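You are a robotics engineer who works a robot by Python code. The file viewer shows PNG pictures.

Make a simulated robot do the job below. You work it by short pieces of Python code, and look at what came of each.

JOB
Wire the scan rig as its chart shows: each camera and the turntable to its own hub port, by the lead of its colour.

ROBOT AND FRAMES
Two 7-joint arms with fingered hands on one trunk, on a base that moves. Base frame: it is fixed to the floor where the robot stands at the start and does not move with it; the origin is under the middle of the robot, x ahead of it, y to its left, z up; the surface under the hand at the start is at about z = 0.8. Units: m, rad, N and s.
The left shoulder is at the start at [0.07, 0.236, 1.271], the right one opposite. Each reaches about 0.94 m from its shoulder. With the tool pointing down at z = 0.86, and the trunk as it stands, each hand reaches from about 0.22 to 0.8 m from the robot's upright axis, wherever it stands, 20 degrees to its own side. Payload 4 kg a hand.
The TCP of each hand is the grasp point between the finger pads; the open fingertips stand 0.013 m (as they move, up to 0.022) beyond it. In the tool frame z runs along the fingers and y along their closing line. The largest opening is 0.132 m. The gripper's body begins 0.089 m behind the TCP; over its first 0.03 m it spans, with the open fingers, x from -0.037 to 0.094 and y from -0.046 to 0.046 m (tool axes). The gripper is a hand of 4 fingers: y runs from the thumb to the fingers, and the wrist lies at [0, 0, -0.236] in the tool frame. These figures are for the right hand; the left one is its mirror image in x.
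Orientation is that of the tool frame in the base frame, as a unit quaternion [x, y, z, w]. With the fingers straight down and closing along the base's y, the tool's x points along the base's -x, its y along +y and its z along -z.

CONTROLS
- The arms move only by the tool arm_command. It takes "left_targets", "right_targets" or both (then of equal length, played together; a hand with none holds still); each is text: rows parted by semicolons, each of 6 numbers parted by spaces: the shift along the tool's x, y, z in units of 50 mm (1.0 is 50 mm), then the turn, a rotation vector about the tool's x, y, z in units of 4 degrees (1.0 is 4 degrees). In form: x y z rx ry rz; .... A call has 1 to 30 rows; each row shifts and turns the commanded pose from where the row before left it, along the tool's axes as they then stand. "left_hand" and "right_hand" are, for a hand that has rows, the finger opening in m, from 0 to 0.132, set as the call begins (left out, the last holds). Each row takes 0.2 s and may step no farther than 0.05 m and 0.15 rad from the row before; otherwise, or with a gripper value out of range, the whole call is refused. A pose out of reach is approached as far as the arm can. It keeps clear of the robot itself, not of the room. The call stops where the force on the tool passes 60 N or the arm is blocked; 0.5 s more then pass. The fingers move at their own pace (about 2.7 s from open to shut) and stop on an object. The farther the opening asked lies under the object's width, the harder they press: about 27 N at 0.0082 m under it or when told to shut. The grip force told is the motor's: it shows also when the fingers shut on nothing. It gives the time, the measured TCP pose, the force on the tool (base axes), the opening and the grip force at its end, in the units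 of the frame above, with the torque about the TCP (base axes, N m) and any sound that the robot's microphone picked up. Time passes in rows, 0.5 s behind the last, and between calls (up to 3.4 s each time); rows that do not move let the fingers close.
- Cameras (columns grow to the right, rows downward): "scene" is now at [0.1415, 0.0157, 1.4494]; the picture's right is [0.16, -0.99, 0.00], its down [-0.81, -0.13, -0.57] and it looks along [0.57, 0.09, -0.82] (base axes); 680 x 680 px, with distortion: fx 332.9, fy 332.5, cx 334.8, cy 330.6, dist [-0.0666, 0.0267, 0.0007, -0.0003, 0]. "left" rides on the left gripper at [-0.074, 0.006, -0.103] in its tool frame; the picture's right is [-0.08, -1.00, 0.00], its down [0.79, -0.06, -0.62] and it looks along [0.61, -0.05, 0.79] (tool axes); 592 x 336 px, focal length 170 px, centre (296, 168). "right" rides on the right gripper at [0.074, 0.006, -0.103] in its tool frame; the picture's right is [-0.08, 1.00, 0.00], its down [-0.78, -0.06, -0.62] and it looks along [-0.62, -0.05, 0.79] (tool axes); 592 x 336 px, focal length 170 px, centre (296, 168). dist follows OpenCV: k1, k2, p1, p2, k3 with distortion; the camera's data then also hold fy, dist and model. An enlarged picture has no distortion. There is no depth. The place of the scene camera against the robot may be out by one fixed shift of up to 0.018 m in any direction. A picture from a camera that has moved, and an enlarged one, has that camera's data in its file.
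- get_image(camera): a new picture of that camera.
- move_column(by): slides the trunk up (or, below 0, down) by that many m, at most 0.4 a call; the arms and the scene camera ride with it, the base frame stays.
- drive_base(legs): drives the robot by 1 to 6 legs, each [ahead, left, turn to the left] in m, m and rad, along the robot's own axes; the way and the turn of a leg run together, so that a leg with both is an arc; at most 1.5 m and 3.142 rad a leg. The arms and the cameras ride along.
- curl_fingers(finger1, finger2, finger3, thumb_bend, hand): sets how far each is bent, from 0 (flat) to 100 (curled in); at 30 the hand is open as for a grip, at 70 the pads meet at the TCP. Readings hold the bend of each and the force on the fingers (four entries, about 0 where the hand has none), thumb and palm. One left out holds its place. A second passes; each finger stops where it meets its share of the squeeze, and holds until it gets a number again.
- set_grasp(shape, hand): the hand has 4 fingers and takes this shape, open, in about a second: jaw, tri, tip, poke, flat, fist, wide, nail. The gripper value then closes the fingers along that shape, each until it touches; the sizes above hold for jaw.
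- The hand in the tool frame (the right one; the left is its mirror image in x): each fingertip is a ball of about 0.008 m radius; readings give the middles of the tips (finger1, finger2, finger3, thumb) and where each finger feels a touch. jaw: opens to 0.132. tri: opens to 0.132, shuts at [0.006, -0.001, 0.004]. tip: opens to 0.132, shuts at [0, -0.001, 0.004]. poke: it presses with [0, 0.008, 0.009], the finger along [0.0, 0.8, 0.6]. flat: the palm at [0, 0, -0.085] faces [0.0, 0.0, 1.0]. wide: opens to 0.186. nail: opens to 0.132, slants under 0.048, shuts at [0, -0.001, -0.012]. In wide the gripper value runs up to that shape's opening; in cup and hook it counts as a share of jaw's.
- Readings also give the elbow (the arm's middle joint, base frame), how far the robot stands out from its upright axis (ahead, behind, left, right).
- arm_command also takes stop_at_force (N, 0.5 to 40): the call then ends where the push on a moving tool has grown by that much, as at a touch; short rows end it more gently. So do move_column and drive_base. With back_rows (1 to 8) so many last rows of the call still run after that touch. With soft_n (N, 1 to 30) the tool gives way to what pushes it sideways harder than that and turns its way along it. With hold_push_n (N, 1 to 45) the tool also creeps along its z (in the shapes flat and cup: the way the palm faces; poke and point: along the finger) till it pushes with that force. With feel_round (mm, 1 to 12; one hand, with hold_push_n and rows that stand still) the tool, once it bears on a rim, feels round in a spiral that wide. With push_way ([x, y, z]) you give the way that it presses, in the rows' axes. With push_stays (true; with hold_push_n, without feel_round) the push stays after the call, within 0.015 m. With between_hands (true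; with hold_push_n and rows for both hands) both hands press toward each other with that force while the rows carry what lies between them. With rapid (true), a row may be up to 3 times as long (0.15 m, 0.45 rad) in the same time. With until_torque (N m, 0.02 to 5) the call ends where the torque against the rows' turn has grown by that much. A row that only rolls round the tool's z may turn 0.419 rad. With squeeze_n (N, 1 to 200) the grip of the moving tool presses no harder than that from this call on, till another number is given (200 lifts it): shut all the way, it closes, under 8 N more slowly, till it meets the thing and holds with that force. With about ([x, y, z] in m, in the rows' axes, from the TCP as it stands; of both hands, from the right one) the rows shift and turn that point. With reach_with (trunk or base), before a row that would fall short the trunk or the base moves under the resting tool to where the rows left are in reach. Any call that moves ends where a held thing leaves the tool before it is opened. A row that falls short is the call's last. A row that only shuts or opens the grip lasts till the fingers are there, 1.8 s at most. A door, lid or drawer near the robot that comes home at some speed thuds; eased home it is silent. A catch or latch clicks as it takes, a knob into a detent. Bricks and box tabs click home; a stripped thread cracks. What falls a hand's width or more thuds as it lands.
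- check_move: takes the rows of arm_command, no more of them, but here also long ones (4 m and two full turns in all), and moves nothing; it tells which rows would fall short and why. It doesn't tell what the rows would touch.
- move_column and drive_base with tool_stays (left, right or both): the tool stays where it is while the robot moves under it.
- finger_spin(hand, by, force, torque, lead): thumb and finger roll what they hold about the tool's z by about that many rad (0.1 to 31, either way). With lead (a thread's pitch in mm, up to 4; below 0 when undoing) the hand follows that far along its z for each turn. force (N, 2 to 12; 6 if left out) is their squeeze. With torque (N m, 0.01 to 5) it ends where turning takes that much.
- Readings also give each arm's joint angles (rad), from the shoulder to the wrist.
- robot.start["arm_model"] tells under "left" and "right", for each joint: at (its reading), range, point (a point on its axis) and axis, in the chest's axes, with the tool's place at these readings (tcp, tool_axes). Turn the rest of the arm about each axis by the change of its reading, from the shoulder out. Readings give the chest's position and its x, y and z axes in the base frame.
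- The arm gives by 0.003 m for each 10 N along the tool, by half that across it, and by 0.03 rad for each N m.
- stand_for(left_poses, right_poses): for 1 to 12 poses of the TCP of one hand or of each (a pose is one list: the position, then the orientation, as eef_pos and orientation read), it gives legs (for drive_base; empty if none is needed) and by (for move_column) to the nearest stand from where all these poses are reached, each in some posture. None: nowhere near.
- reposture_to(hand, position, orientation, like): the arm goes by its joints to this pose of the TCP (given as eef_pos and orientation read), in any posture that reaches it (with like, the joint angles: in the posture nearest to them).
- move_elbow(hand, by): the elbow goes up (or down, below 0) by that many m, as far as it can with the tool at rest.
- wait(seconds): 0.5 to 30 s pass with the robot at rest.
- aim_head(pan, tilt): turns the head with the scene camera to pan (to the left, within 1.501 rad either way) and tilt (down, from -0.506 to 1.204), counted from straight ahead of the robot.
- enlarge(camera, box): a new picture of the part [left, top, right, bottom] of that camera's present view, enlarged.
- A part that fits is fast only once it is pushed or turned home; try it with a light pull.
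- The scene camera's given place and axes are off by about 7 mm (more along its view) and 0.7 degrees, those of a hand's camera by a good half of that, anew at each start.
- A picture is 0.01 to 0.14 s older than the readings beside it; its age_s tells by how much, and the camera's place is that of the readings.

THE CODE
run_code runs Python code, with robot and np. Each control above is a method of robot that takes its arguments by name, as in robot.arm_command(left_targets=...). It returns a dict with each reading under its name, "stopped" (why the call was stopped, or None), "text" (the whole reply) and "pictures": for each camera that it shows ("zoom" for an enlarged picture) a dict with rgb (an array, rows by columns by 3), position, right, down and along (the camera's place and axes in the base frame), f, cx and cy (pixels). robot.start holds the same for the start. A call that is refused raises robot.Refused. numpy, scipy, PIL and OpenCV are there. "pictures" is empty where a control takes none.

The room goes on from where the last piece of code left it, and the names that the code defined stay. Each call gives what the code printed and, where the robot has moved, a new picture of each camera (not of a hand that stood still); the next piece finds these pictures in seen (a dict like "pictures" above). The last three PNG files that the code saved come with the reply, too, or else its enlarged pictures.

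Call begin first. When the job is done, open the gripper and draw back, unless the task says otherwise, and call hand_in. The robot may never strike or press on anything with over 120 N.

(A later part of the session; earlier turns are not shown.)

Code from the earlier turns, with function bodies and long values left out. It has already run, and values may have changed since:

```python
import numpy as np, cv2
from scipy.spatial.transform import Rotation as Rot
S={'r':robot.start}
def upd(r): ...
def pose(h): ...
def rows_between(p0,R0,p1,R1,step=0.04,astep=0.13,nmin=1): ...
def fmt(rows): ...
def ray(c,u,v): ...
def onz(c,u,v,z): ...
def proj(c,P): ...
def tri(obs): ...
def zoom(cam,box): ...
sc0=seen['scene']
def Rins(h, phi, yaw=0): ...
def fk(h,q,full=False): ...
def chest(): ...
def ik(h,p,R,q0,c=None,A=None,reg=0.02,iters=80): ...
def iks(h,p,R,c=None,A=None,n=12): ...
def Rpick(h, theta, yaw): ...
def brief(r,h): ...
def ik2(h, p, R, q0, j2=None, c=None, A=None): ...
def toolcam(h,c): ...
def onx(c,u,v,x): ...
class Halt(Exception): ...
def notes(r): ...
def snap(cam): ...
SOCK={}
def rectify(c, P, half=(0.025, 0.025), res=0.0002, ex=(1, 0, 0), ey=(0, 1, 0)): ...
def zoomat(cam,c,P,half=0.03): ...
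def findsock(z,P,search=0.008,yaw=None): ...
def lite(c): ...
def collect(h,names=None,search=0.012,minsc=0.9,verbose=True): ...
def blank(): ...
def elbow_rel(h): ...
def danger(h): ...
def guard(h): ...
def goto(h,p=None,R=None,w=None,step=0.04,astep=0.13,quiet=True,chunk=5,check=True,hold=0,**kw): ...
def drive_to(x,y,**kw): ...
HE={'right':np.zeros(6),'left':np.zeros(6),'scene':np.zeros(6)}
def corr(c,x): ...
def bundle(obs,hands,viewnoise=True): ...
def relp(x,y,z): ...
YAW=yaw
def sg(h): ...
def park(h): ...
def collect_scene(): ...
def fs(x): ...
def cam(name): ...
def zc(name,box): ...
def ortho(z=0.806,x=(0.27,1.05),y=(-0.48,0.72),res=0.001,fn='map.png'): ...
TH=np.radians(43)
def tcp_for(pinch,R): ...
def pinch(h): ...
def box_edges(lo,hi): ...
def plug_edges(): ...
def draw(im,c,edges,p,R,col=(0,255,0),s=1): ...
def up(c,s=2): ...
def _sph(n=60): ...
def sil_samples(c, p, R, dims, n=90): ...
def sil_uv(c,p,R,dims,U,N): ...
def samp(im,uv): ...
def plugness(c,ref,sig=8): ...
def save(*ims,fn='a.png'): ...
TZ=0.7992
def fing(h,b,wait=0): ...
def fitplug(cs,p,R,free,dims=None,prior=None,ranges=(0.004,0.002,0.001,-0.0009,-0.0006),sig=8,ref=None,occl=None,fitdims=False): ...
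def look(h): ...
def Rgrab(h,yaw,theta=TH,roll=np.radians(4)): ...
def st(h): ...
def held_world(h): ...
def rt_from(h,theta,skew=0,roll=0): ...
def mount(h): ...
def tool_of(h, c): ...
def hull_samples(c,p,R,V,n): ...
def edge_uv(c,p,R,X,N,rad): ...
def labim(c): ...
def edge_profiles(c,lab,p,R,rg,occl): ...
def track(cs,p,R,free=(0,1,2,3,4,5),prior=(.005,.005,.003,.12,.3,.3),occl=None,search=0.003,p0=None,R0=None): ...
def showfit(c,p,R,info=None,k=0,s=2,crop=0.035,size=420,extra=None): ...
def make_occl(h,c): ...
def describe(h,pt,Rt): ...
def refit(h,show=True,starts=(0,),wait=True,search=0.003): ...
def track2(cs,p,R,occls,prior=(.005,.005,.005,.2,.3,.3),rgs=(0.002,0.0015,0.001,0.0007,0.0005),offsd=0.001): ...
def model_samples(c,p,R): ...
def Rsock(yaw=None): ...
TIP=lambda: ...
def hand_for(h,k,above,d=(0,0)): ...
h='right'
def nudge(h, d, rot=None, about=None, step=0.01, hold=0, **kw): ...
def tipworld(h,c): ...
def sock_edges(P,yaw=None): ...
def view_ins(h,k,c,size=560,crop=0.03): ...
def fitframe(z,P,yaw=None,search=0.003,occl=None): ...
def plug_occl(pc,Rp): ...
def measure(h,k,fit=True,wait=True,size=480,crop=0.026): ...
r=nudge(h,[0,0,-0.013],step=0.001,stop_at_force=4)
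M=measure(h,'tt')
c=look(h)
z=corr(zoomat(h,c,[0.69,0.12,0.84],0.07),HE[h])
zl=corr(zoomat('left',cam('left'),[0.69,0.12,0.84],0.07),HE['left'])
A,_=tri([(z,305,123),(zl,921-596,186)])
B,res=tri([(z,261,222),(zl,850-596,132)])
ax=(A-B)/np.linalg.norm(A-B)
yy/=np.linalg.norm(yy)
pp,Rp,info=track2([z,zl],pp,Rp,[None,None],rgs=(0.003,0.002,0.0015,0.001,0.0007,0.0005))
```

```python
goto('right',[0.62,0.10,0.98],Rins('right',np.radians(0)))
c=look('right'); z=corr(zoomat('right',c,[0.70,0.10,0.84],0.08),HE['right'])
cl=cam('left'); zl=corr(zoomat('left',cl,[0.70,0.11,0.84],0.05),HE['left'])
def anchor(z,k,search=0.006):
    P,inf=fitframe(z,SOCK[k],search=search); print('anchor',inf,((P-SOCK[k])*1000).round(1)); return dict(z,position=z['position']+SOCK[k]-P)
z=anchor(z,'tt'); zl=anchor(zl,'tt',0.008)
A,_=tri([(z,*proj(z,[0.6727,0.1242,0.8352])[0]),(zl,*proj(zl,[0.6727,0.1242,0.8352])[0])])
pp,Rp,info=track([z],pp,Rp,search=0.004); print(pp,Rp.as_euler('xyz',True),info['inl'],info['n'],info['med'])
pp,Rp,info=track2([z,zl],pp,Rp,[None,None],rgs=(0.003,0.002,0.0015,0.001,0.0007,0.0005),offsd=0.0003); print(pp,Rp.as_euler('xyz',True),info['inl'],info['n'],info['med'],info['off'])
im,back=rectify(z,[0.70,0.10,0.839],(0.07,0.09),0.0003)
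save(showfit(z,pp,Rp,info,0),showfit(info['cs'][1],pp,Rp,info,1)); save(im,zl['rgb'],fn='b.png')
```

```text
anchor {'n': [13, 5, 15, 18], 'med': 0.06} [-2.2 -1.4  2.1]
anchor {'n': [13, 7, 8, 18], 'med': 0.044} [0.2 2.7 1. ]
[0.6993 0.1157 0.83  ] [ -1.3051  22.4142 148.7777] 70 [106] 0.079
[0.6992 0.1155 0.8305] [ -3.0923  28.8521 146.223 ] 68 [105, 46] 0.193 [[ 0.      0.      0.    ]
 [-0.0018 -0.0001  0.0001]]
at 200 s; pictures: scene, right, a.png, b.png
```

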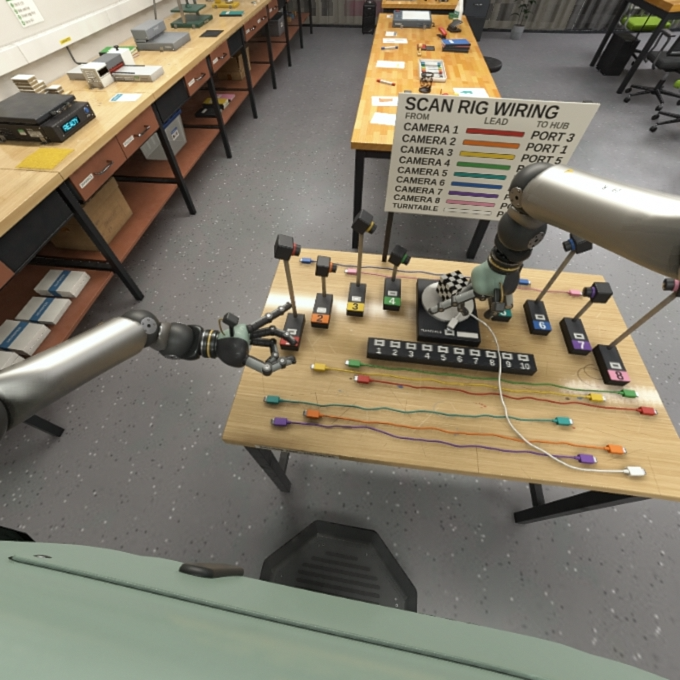

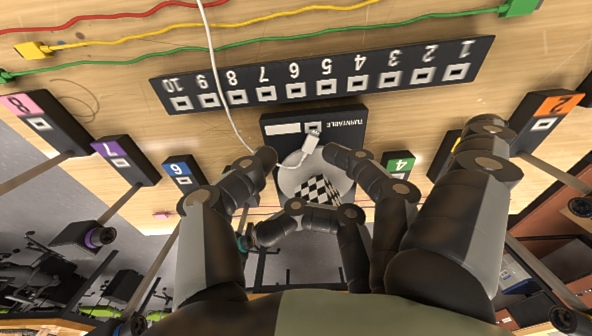

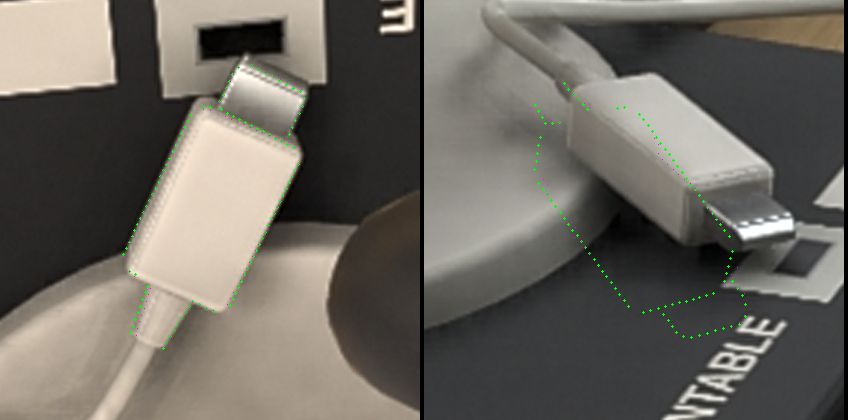

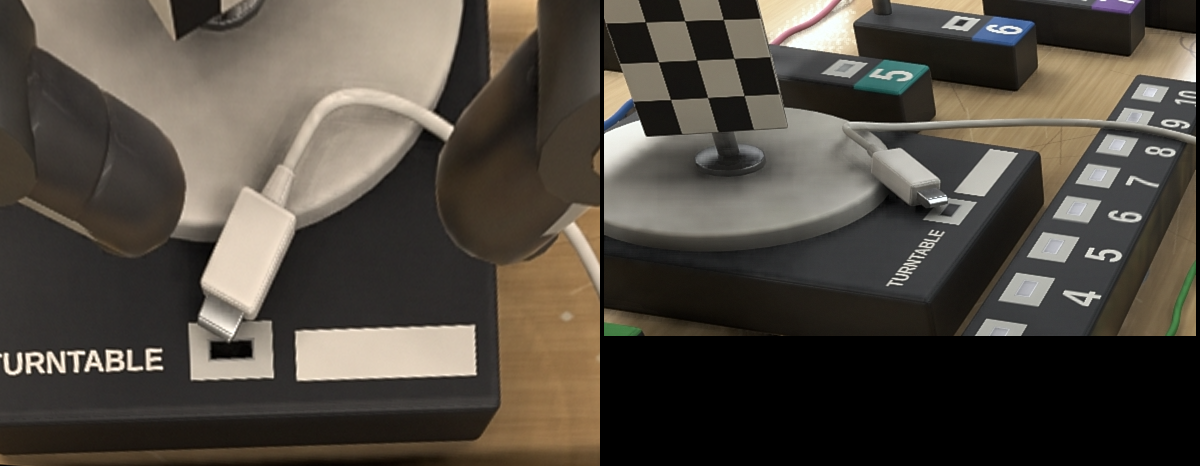

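```python
c=look('right'); z=corr(zoomat('right',c,[0.67,0.02,0.84],0.06),HE['right'])
save(z['rgb'])
def ridge(c,u,v,dirn,half=12):
    g=cv2.GaussianBlur(c['rgb'].min(2).astype(np.float32),(0,0),1.5); t=np.arange(-half,half+1); d=np.array(dirn,float)
    pr=samp(g,(np.array([u,v])+t[:,None]*d)[None])[0]; w=np.clip(pr-(pr.max()+np.median(pr))/2,0,None); return np.array([u,v])+d*(w@t/w.sum())
polyL=np.array([ridge(zl,u-604,v,(0,1)) for u,v in [(900,126),(950,124),(1000,123),(1050,123),(1090,125),(1185,136)]]); print(polyL)
for u,v in [(240,140),(228,122),(220,105)]:
    q=proj(z,onz(c,u,v,0.84))[0]; q=ridge(z,q[0],q[1],(1,0),20); o,d=ray(z,*q)
    ts=np.linspace(0.2,0.33,600); P=o+ts[:,None]*d; uv=proj(zl,P); e=uv[:,1]-np.interp(uv[:,0],polyL[:,0],polyL[:,1]); i=np.abs(e).argmin(); print(q,P[i],uv[i])
```

```text
[[296.     125.77  ]
 [346.     122.5373]
 [396.     120.3794]
 [446.     119.653 ]
 [486.     120.3268]
 [581.     126.9117]]
[257.116  185.7582] [ 0.6829 -0.001   0.8273] [406.3395 120.3152]
[212.8234 106.1989] [ 0.649  -0.0067  0.8302] [466.354  120.0903]
[148.8716  31.0582] [ 0.6225 -0.0209  0.8277] [518.1865 122.5413]
at 201 s; pictures: scene, a.png
```

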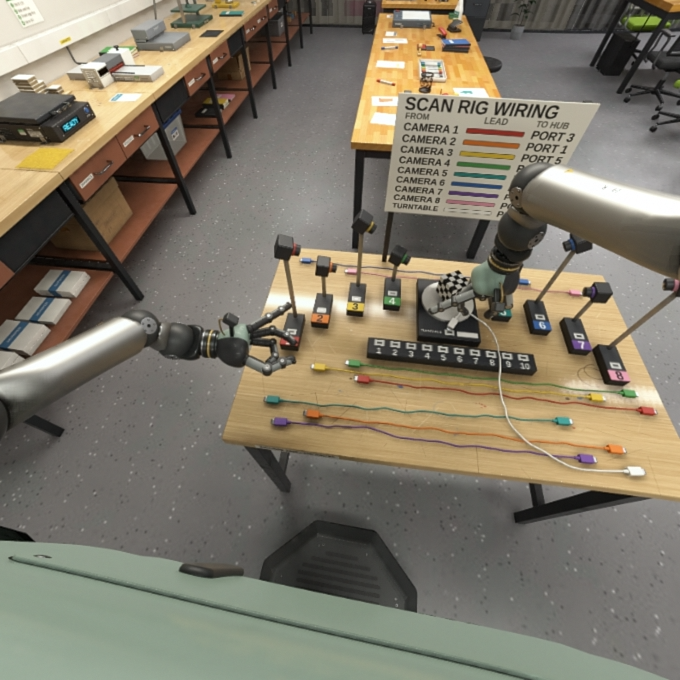

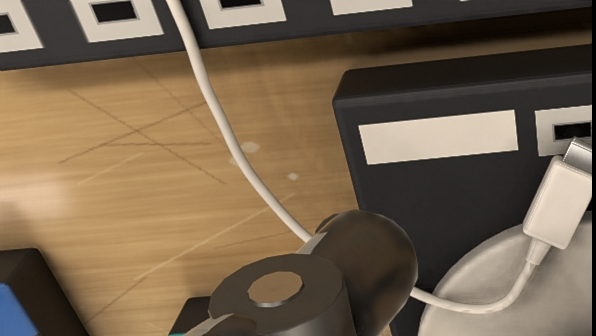

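```python
goto('left',[0.38,0.62,1.08],Rins('left',np.radians(10),np.radians(40)))
goto('right',[0.56,0.12,1.0])
drive_to(0.02,0.17)
h='right'; R=Rins(h,np.radians(-3),np.radians(8)); CP=np.array([0.668,-0.004,0.8295])
goto(h,tcp_for(CP+[0,0,0.09],R),R); fing(h,64)
goto(h,tcp_for(CP+[0,0,0.025],R),R,step=0.02,quiet=False)
c=look(h); z2=corr(zoomat(h,c,CP,0.05),HE[h]); im=up(z2,1)
for P in (CP,): cv2.circle(im,tuple(int(x) for x in proj(z2,P)[0]),3,(255,0,0),-1)
save(im)
```

```text
base [0.0168, 0.1698, -0.0] None
  bend [0.0, 64.0, 100.0, 64.0] tips [0.0, 0.0178, 0.0055] [-0.0001, -0.0195, 0.0039] ff [0.0, 0.1, 0.1, 0.0, 0.0, 0.0] F [-0.1, 0.1, 0.5]
right t 214.5 stop None p [0.6683, -0.0031, 0.8582] F [-0.4, -0.9, -0.1] w 0.1119 g 0.1 q [ 1.23 -0.07 -2.38  0.28 -0.97  0.61  0.53]
  elbow [ 0.3829  0.1926 -0.136 ]
at 215 s; pictures: scene, right, left, a.png
```

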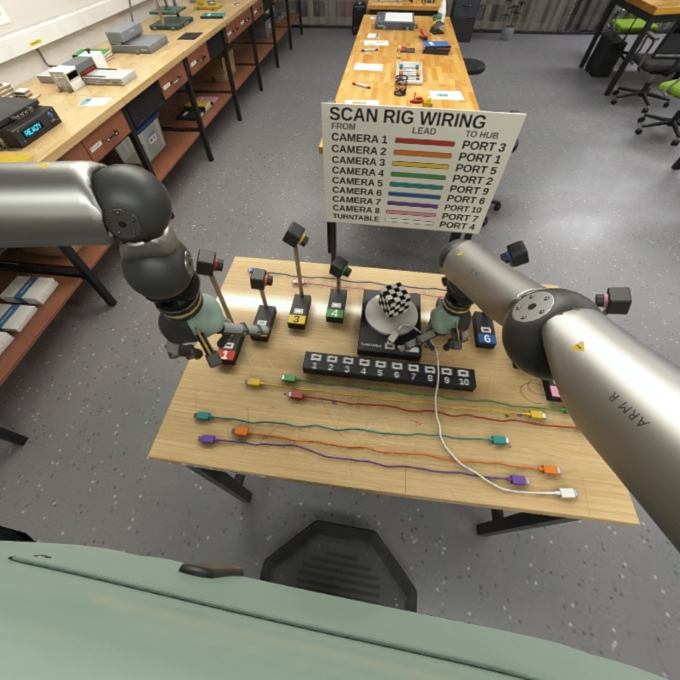

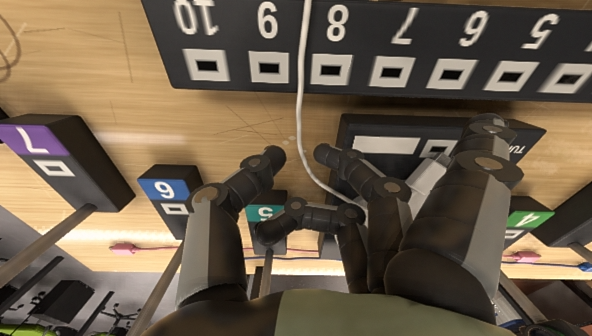

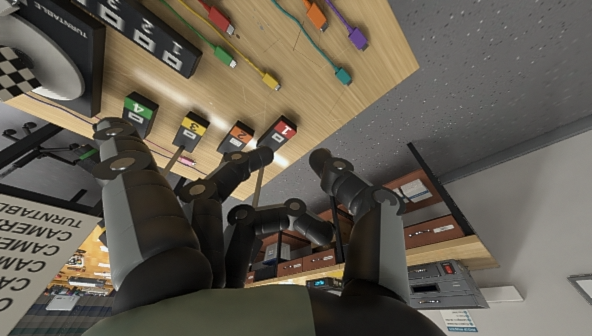

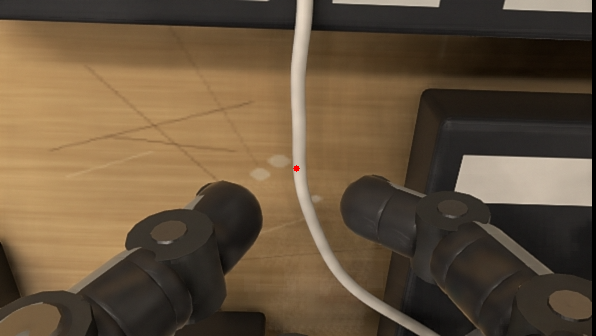

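```python
r=upd(robot.move_column(by=-0.07,tool_stays='both')); brief(r,h)
goto(h,tcp_for(CP+[0,0.001,0.0],R),R,step=0.005,check=False,stop_at_force=4); st(h)
fing(h,69); fing(h,71.5,wait=0.5); st(h)
c=cam(h); z2=corr(zoomat(h,c,CP,0.04),HE[h]); save(z2['rgb'])
```

```text
right t 216.9 stop None p [0.6684, -0.0018, 0.8599] F [-0.5, 0.5, -0.3] w 0.1119 g 0.0 q [ 1.34  0.14 -1.81  0.59 -1.27  0.11  0.35]
  pinch [ 0.669  -0.0028  0.8295] tips [0.0, 0.0178, 0.0055] [-0.0001, -0.0195, 0.0039] ff [0.1, 0.0, 0.1, 0.1, 0.1, 0.1] F [0.7, -0.5, 0.2] touch [None, [0.0001, 0.0121, 0.0078], None, [-0.0014, -0.0058, 0.0066]]
  bend [0.0, 69.0, 100.0, 69.0] tips [-0.0007, 0.0098, 0.0056] [0.0006, -0.0121, 0.004] ff [0.1, 0.0, 0.0, 0.0, 0.0, 0.0] F [0.4, 0.1, -0.5]
  bend [0.0, 70.0, 100.0, 70.0] tips [0.0007, 0.0094, 0.0054] [0.0003, -0.01, 0.0037] ff [0.1, 0.0, 0.0, 0.0, 0.0, 0.0] F [0.9, 0.6, 0.0]
  pinch [ 0.6691 -0.0027  0.8295] tips [0.0007, 0.0094, 0.0054] [0.0003, -0.01, 0.0037] ff [0.1, 0.0, 0.0, 0.0, 0.0, 0.0] F [0.9, 0.6, 0.0] touch [None, [0.0001, 0.0121, 0.0078], None, [-0.0014, -0.0058, 0.0066]]
at 221 s; pictures: scene, right, a.png
```

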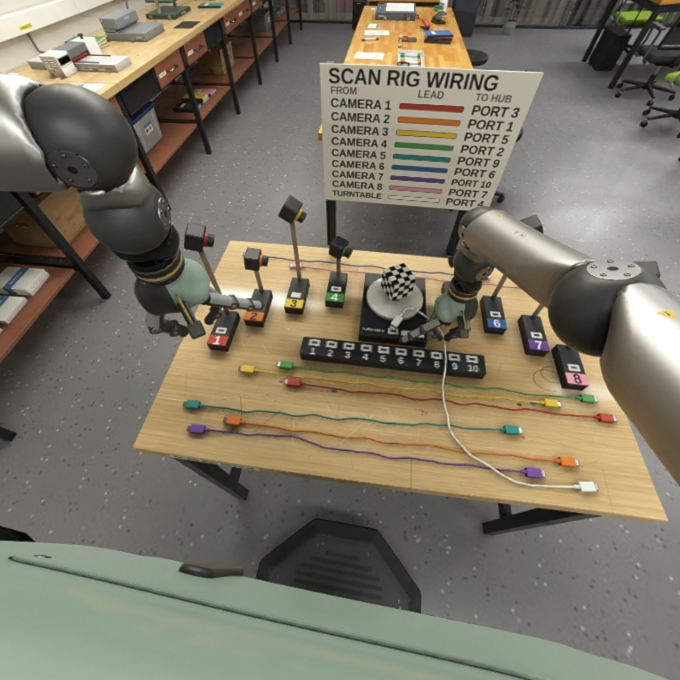

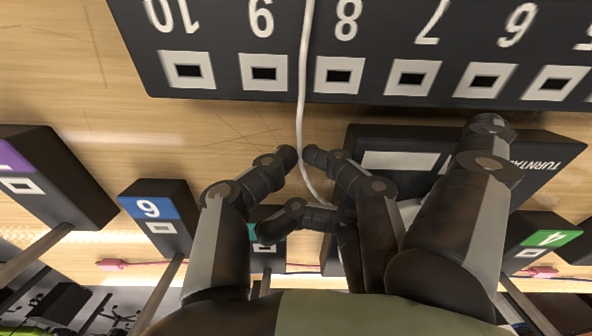

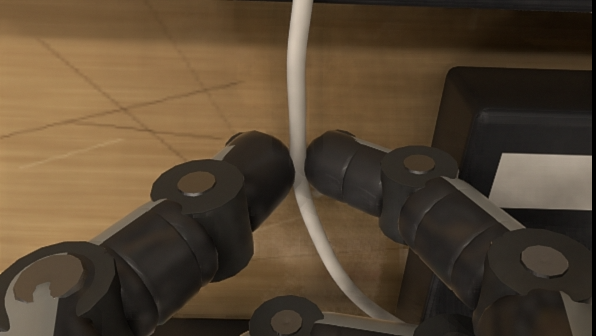

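```python
def upd(r):
    if 'left_eef_pos' in r or 'right_eef_pos' in r:
        d={k:v for k,v in S['r'].items() if not (k.endswith('_touch') or k.endswith('mean force'))}; d.update({k:v for k,v in r.items() if k!='pictures'}); S['r']=d
    return r
g=z2['rgb'][...,2].astype(float)
for v in (20,60,100,125):
    pr=g[v,275:325]; d=np.gradient(pr); l,rr=d.argmax(),d.argmin()
    def sub(d,i): return i+(d[i-1]-d[i+1])/(2*(d[i-1]-2*d[i]+d[i+1]))
    w=sub(d,rr)-sub(d,l); dep=z2['f']*0.004/w; o,dd=ray(z2,275.5+(l+rr)/2,v+.5); print(v,w,o+dd*dep/(dd@z2['along']))
fing(h,65); nudge(h,[0,0,-0.004]); fing(h,70); fing(h,74,wait=0.5); st(h)
c=cam(h); z2=corr(zoomat(h,c,CP,0.04),HE[h]); save(z2['rgb'])
```

```text
20 19.73396226415094 [ 0.6336 -0.0056  0.8281]
60 18.291298865069358 [ 0.6433 -0.0057  0.8246]
100 16.6625 [ 0.6551 -0.0047  0.8191]
125 14.90769230769231 [ 0.6667 -0.0036  0.8091]
  bend [0.0, 65.0, 100.0, 65.0] tips [0.0, 0.0156, 0.0053] [0.0006, -0.0183, 0.0043] ff [0.0, 0.1, 0.0, 0.0, 0.0, 0.1] F [-0.3, 0.8, 0.0]
  bend [0.0, 70.0, 100.0, 70.0] tips [0.0004, 0.0089, 0.0054] [-0.0005, -0.0106, 0.0032] ff [0.1, 0.0, 0.0, 0.0, 0.0, 0.0] F [0.4, 0.3, -1.0]
  bend [0.0, 72.0, 100.0, 74.0] tips [0.0001, 0.0064, 0.0021] [-0.0001, -0.0044, -0.0026] ff [0.0, 0.1, 0.0, 0.0, 0.0, 0.0] F [0.8, 0.0, 0.7]
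  pinch [ 0.6686 -0.0033  0.825 ] tips [0.0001, 0.0064, 0.0021] [-0.0001, -0.0044, -0.0026] ff [0.0, 0.1, 0.0, 0.0, 0.0, 0.0] F [0.8, 0.0, 0.7] touch None
at 225 s; pictures: scene, right, a.png
```

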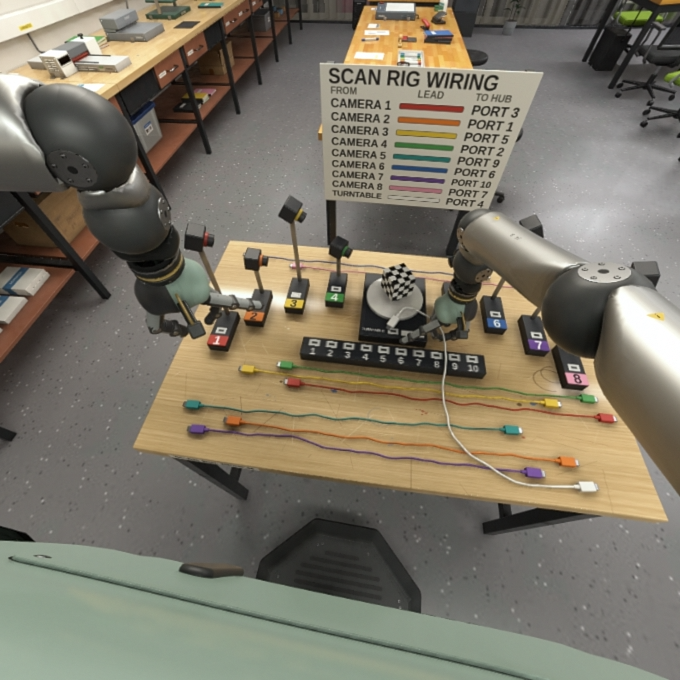

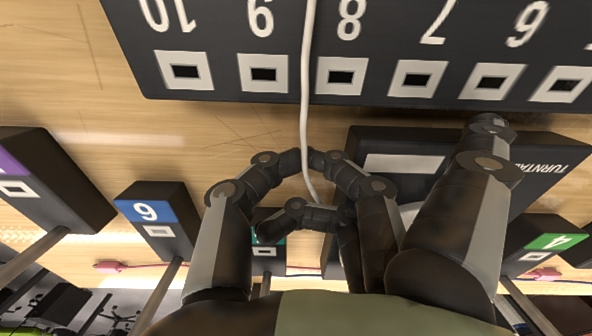

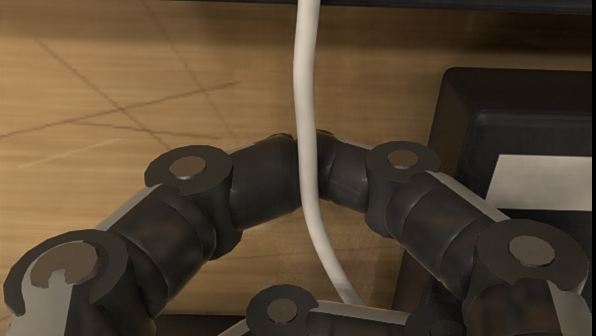

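```python
fing(h,66); nudge(h,[0,0,0.0025]); fing(h,70); 
for b_ in (72,73):
    r=fing(h,b_,wait=0.5); st(h)
    if r['right_finger forces'][1]>2: break
c=cam(h); z2=corr(zoomat(h,c,CP,0.04),HE[h]); save(z2['rgb'])
```

```text
bend [0.0, 66.0, 100.0, 66.0] tips [-0.0003, 0.0136, 0.0048] [0.0003, -0.0151, 0.0027] ff [0.1, 0.1, 0.1, 0.0, 0.0, 0.0] F [0.2, -0.1, -0.5]
  bend [0.0, 69.0, 100.0, 70.0] tips [-0.0007, 0.009, 0.0056] [-0.0004, -0.0107, 0.0037] ff [0.0, 0.1, 0.0, 0.0, 0.0, 0.0] F [-0.6, -0.3, -0.5]
  bend [0.0, 71.0, 100.0, 74.0] tips [-0.0003, 0.0074, 0.0029] [-0.0003, -0.004, -0.0024] ff [0.0, 0.0, 0.0, 0.0, 0.0, 0.1] F [0.2, 0.7, -0.4]
  pinch [ 0.6679 -0.0029  0.8264] tips [-0.0003, 0.0074, 0.0029] [-0.0003, -0.004, -0.0024] ff [0.0, 0.0, 0.0, 0.0, 0.0, 0.1] F [0.2, 0.7, -0.4] touch None
  bend [0.0, 71.0, 100.0, 73.0] tips [-0.0003, 0.0074, 0.0029] [-0.0004, -0.0034, -0.003] ff [0.1, 0.1, 0.0, 0.0, 0.0, 0.0] F [-0.4, 0.6, -0.2]
  pinch [ 0.6679 -0.0029  0.8264] tips [-0.0003, 0.0074, 0.0029] [-0.0004, -0.0034, -0.003] ff [0.1, 0.1, 0.0, 0.0, 0.0, 0.0] F [-0.4, 0.6, -0.2] touch None
at 232 s; pictures: scene, a.png
```

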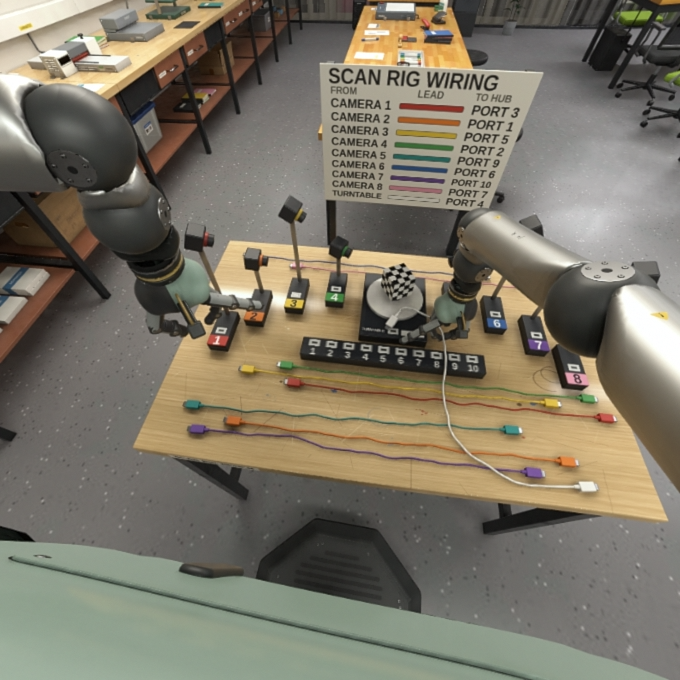

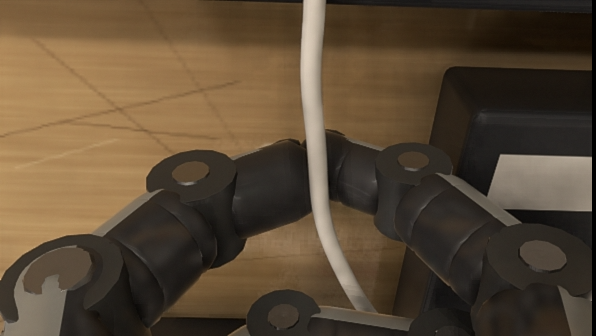

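```python
goto(h,tcp_for([0.665,0.01,0.93],R),R,step=0.012)
goto(h,tcp_for([0.60,0.03,1.0],R),R,step=0.012)
robot.enlarge(camera='scene',box=[330,250,560,480]);
```

```text
right t 235.9 stop stopped in row 4 (right hand): the held thing left the tool; the commanded pose is now the measured one p [0.6514, 0.0162, 0.9503] F [0.7, 0.6, -0.4] w 0.0943 g 0.0 q [ 1.56  0.27 -1.92  1.02 -1.3   0.2   0.63]
  >> stopped in row 4 (right hand): the held thing left the tool; the commanded pose is now the measured one
Traceback (most recent call last):
  File "code54", line 3, in <module>
    goto(h,tcp_for([0.60,0.03,1.0],R),R,step=0.012)
    ~~~~^^^^^^^^^^^^^^^^^^^^^^^^^^^^^^^^^^^^^^^^^^^
  File "code19", line 31, in goto
    brief(r,h); raise Halt(r['stopped'])
                ^^^^^^^^^^^^^^^^^^^^^^^^
Halt: stopped in row 4 (right hand): the held thing left the tool; the commanded pose is now the measured one
at 236 s; pictures: scene, right
```

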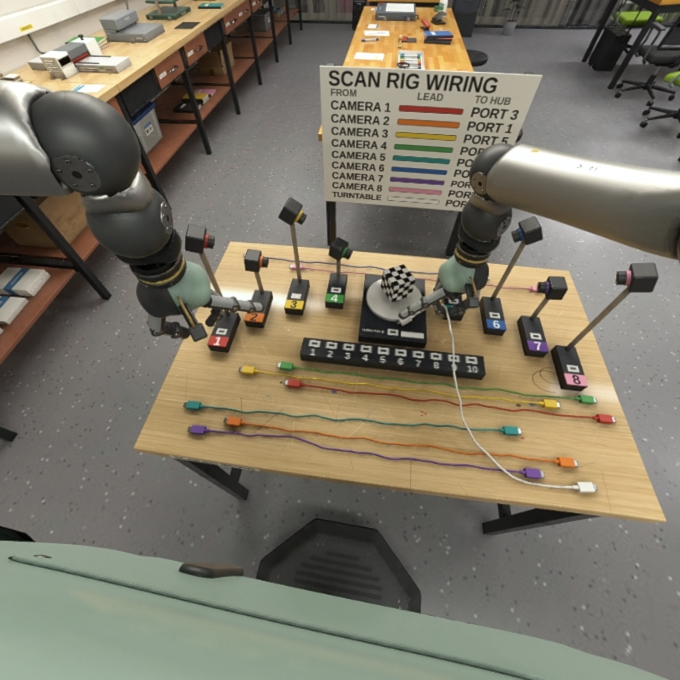

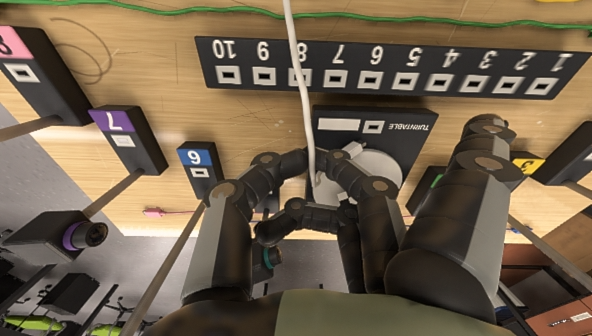

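```python
def go_on(h,p,R,**kw):
    for i in range(6):
        try: return goto(h,p,R,**kw)
        except Halt as e:
            if 'held thing left' not in str(e): raise
go_on(h,tcp_for([0.675,0.09,1.02],R),R,step=0.012)
go_on(h,tcp_for([0.665,0.11,1.09],R),R,step=0.012)
robot.enlarge(camera='scene',box=[300,220,560,480]);
```

```text
at 244 s; pictures: scene, right, 590_zoom.png
```

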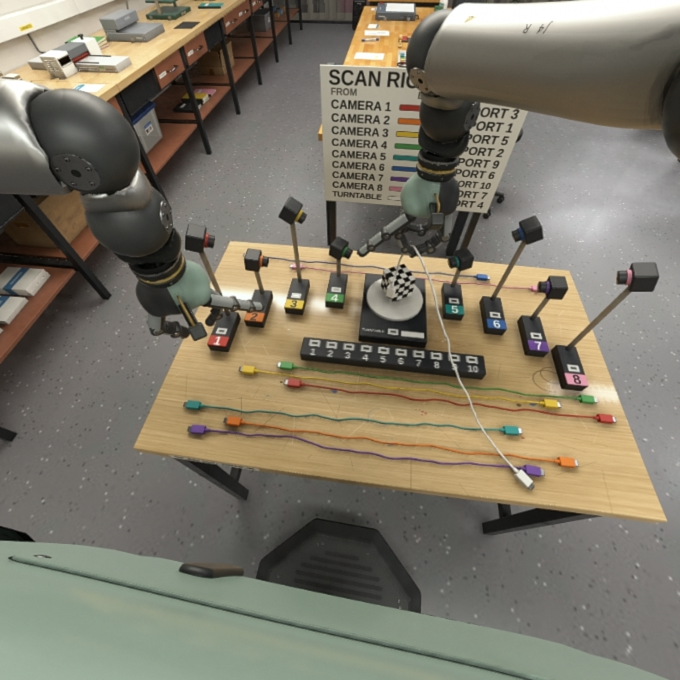

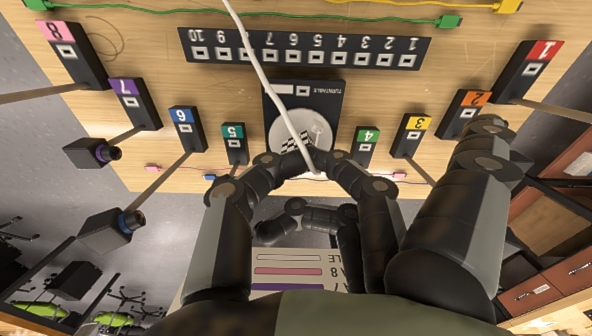

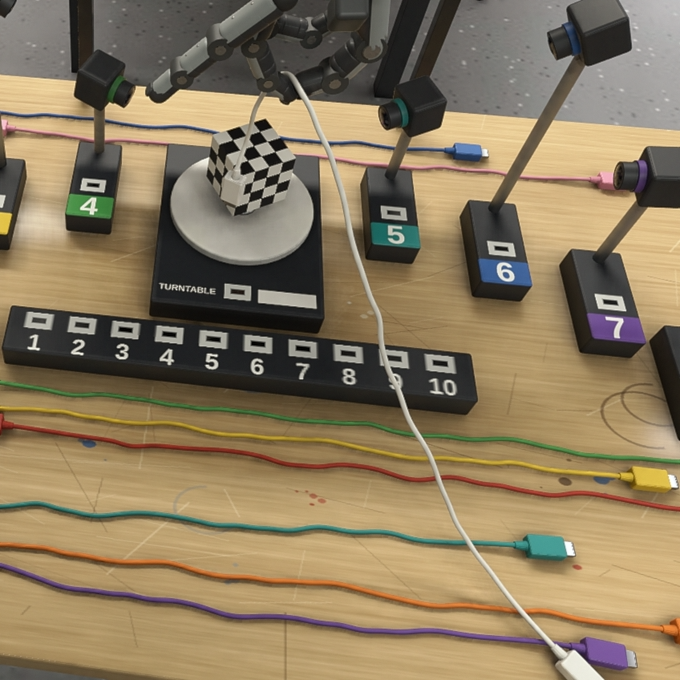

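```python
goto('left',[0.43,0.64,1.10],Rins('left',np.radians(25),np.radians(10)))
go_on(h,tcp_for([0.57,0.20,1.08],R),Rins(h,0,np.radians(30)),step=0.012)
R=Rins(h,0,np.radians(50))
go_on(h,tcp_for([0.46,0.27,1.05],R),R,step=0.012)
upd(robot.wait(seconds=2))
go_on(h,tcp_for([0.46,0.27,0.99],R),R,step=0.01)
brief(S['r'],h)
robot.enlarge(camera='scene',box=[230,260,490,520]);
```

```text
Traceback (most recent call last):
  File "code56", line 2, in <module>
    goto('left',[0.43,0.64,1.10],Rins('left',np.radians(25),np.radians(10)))
    ~~~~^^^^^^^^^^^^^^^^^^^^^^^^^^^^^^^^^^^^^^^^^^^^^^^^^^^^^^^^^^^^^^^^^^^^
  File "code19", line 26, in goto
    if 'every row is in reach' not in c['text']: raise Halt(c['text'].split('\n')[0])
                                                 ^^^^^^^^^^^^^^^^^^^^^^^^^^^^^^^^^^^^
Halt: left hand would fall short: row 4, 5 (row 4: joint 3, 5 at its end (1 is at the shoulder); short by 0.014 m and 0.052 rad; another posture of the arm reaches the last pose; with reach_with the robot looks for a place from which the rows are in reach)
at 245 s; pictures: scene
```

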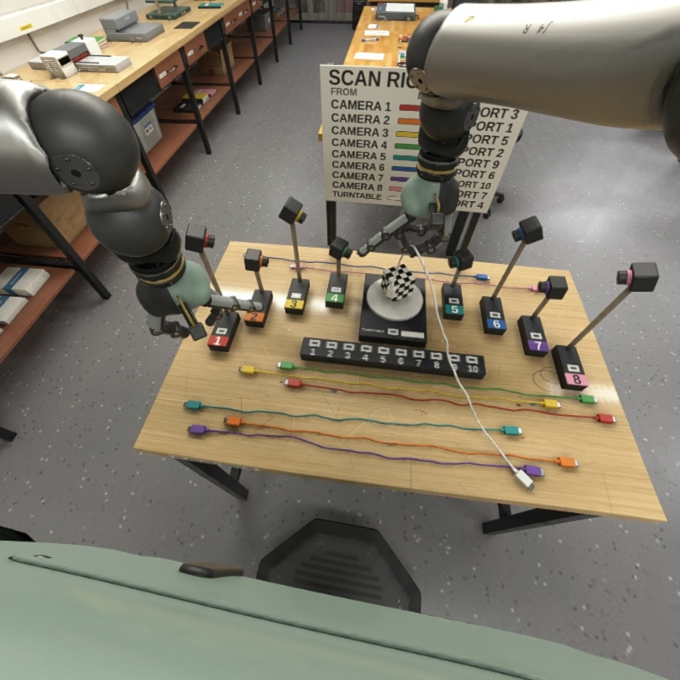

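```python
r=upd(robot.move_column(by=0.07,tool_stays='both')); notes(r)
drive_to(-0.15,0.31)
R=Rins(h,0,np.radians(30))
go_on(h,tcp_for([0.46,0.27,1.05],R),R,step=0.012)
upd(robot.wait(seconds=2))
go_on(h,tcp_for([0.46,0.27,1.0],R),R,step=0.01)
brief(S['r'],h)
robot.enlarge(camera='scene',box=[280,230,540,490]);
```

```text
base [-0.1489, 0.308, 0.007] None
right t 251.2 stop stopped in row 5 (right hand): the held thing left the tool; the commanded pose is now the measured one p [0.4682, 0.2659, 1.0622] F [-0.5, -0.1, 0.6] w 0.0943 g 0.1 q [ 1.76  0.07 -2.14  1.18 -1.11  0.39  0.69]
  >> stopped in row 5 (right hand): the held thing left the tool; the commanded pose is now the measured one
right t 256.2 stop stopped in row 2 (right hand): the held thing left the tool; the commanded pose is now the measured one p [0.4598, 0.2715, 1.0522] F [0.9, 0.5, -0.4] w 0.0943 g 0.1 q [ 1.75  0.07 -2.14  1.21 -1.1   0.36  0.66]
  >> stopped in row 2 (right hand): the held thing left the tool; the commanded pose is now the measured one
right t 258.0 stop None p [0.462, 0.2704, 1.0045] F [-0.7, 0.9, -0.2] w 0.0943 g 0.0 q [ 1.66  0.05 -2.17  1.15 -1.05  0.31  0.64]
at 258 s; pictures: scene, right, left, 605_zoom.png
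```

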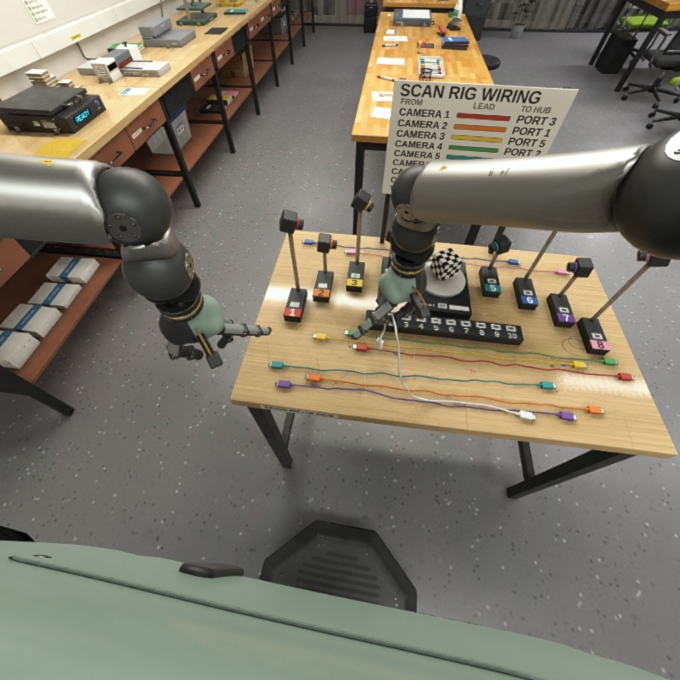

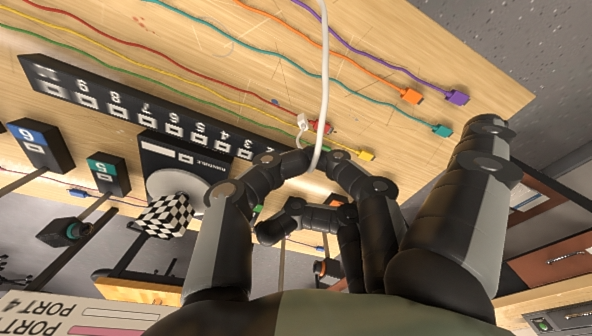

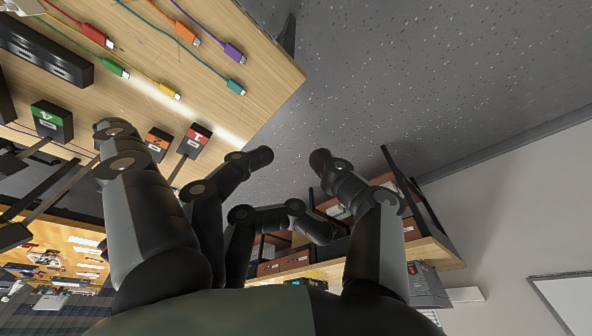

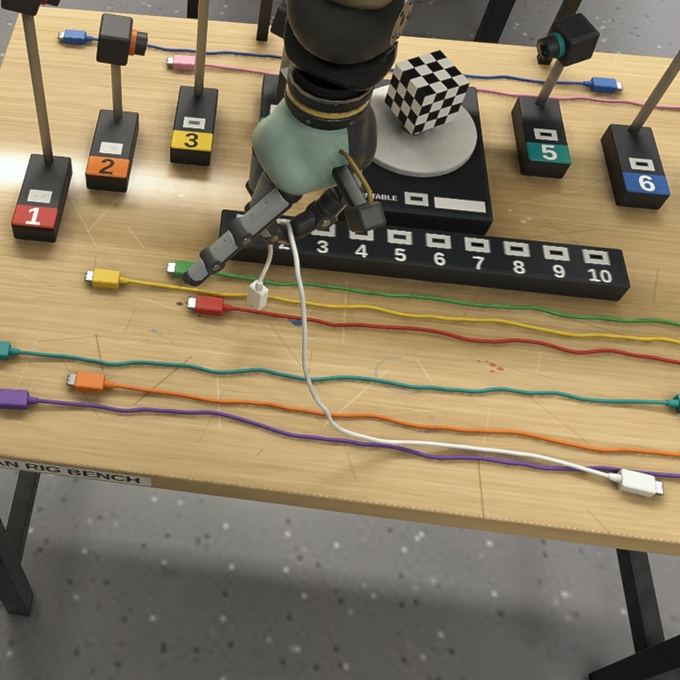

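```python
R=Rins(h,0,np.radians(40))
go_on(h,tcp_for([0.445,0.265,0.965],R),R,step=0.01)
go_on(h,tcp_for([0.44,0.23,0.93],R),R,step=0.01)
go_on(h,tcp_for([0.435,0.17,0.86],R),R,step=0.01)
go_on(h,tcp_for([0.435,0.16,0.83],R),R,step=0.01)
fing(h,60,wait=0.5)
go_on(h,tcp_for([0.42,0.10,0.95],R),R,step=0.02)
ortho(x=(0.27,0.7),y=(-0.48,0.68));
```

```text
bend [0.0, 60.0, 100.0, 60.0] tips [0.0002, 0.0255, 0.0044] [0.0004, -0.0262, 0.0031] ff [0.0, 0.0, 0.1, 0.1, 0.1, 0.0] F [0.7, -0.1, 0.8]
at 275 s; pictures: scene, right, map.png
```

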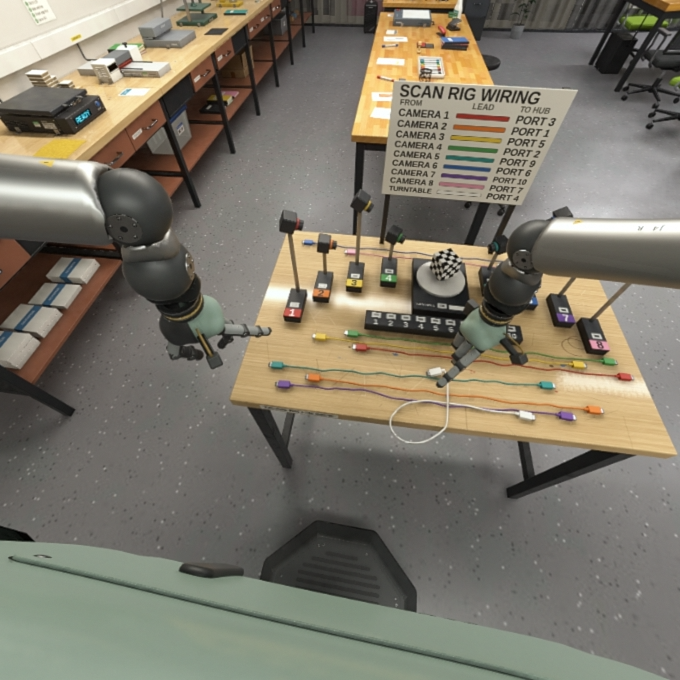

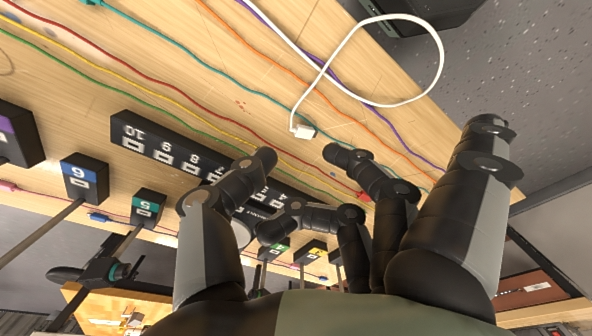

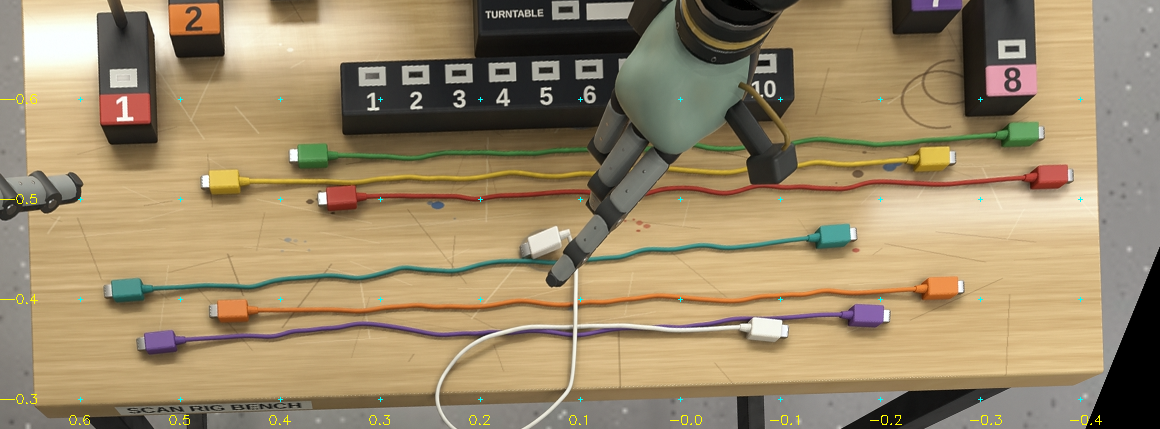

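```python
def see_plug(h,xy,yaw,sig=8,wait=True,full=True):
    c=look(h) if wait else cam(h); p=np.array([xy[0],xy[1],TZ+0.006]); z=corr(zoomat(h,c,p,0.04),HE[h]); oc=make_occl(h,c); best=None
    for dy in (0,0.2,-0.2):
        pp,Rp,info=fitplug([z],p,Rot.from_euler('z',yaw+dy),[0,1,5],sig=sig,occl=oc,ranges=(0.007,0.004,0.002,0.001))
        pp,Rp,info=track([z],pp,Rp,free=(0,1,5),occl=oc,search=0.002)
        sc=info['inl']/info['tot']
        if best is None or sc>best[0]: best=(sc,pp,Rp,info)
        if sc>0.7: break
    sc,pp,Rp,info=best
    print('  plug',pp,'yaw %.1f'%np.degrees(Rp.as_euler('xyz')[2]),'fit %d/%d'%(info['inl'],info['tot']),info['med'])
    if full:
        p6,R6,i6=track([z],pp,Rp,occl=oc,search=0); print('   6dof',p6,R6.as_euler('xyz',True).round(1),'%d/%d'%(i6['inl'],i6['tot']),i6['med'])
    return dict(p=pp,R=Rp,yaw=Rp.as_euler('xyz')[2],sc=sc,c=c,z=z,im=showfit(z,pp,Rp,info,crop=0.04,size=460))
h='right'
goto(h,[0.42,0.10,0.96],Rins(h,0,np.radians(-40)))
R=Rpick(h,TH,np.radians(110))
goto(h,tcp_for([0.457,0.135,0.87],R),R,quiet=False)
G=see_plug(h,(0.457,0.135),np.radians(110),sig=11); save(G['im'])
```

```text
right t 280.8 stop None p [0.4602, 0.1323, 0.8728] F [-0.1, -0.3, 0.4] w 0.1181 g 0.1 q [ 1.09  0.18 -2.38  0.18 -0.26  1.36  2.18]
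  elbow [ 0.363   0.2769 -0.1789]
  plug [0.4537 0.1381 0.8052] yaw 102.9 fit 41/106 0.179
   6dof [0.4539 0.1376 0.8088] [ -1.4  18.5 103.6] 91/100 0.026
at 281 s; pictures: scene, right, a.png
```

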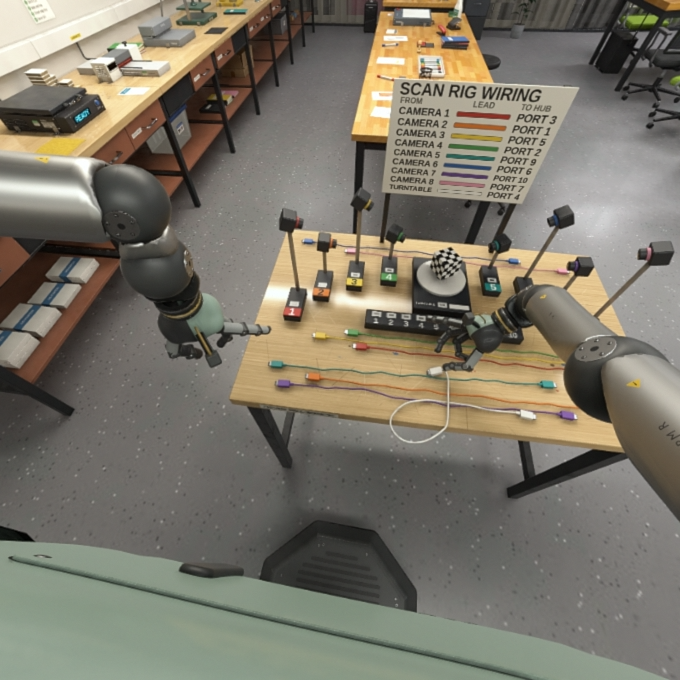

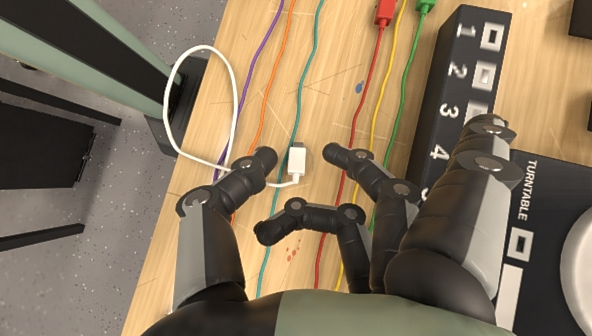

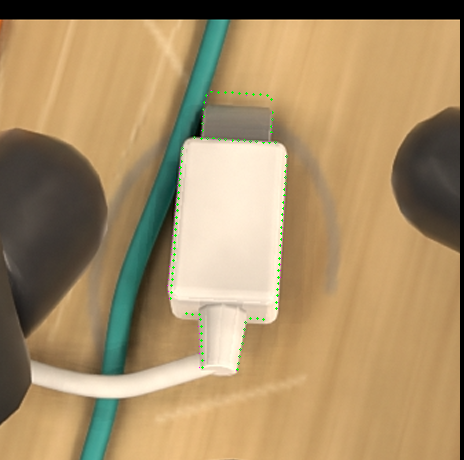

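```python
ex=np.array([np.cos(YAW),np.sin(YAW),0])
cs=cam('scene')
HH=[1.08,0.945,1.07,0.935,0.935,1.07,0.95,1.085]
OBST=[]
for i in range(8):
    P=SOCK['c%d'%(i+1)]+0.063*ex
    for zz in np.arange(0.835,HH[i],0.012): OBST.append((P[0],P[1],zz,0.006,'post%d'%(i+1)))
    OBST.append((P[0],P[1],HH[i],0.038,'head%d'%(i+1)))
OBST.append((0.775,0.125,0.90,0.045,'cube'))
for u,v in [(385,192),(525,205),(394,81),(577,90)]:
    Pq,res=tri([(cs,u,v),(corr(sc0,HE['scene']),*{(385,192):(259,160),(525,205):(427,170),(394,81):(229,2),(577,90):(462,4)}[(u,v)])]); print('chart corner',Pq,res)
im=cs['rgb'].copy()
for o in OBST:
    q=proj(cs,np.array(o[:3]))[0]; cv2.circle(im,(int(q[0]),int(q[1])),int(o[3]*cs['f']/((np.array(o[:3])-cs['position'])@cs['along'])),(255,0,0),1)
save(im[150:400,230:680])
```

```text
chart corner [0.9194 0.3298 1.0168] [array([-0.0857,  0.2704]), array([ 0.0537, -0.3276])]
chart corner [ 0.9253 -0.0769  1.0194] [array([ 0.142 , -0.2714]), array([-0.1175,  0.3388])]
chart corner [0.9389 0.339  1.2992] [array([ 0.4255, -1.0349]), array([-0.1831,  1.5741])]
chart corner [ 0.954 -0.077  1.301] [array([ 1.3109, -1.4638]), array([-1.2283,  2.2558])]
at 281 s; pictures: a.png
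```

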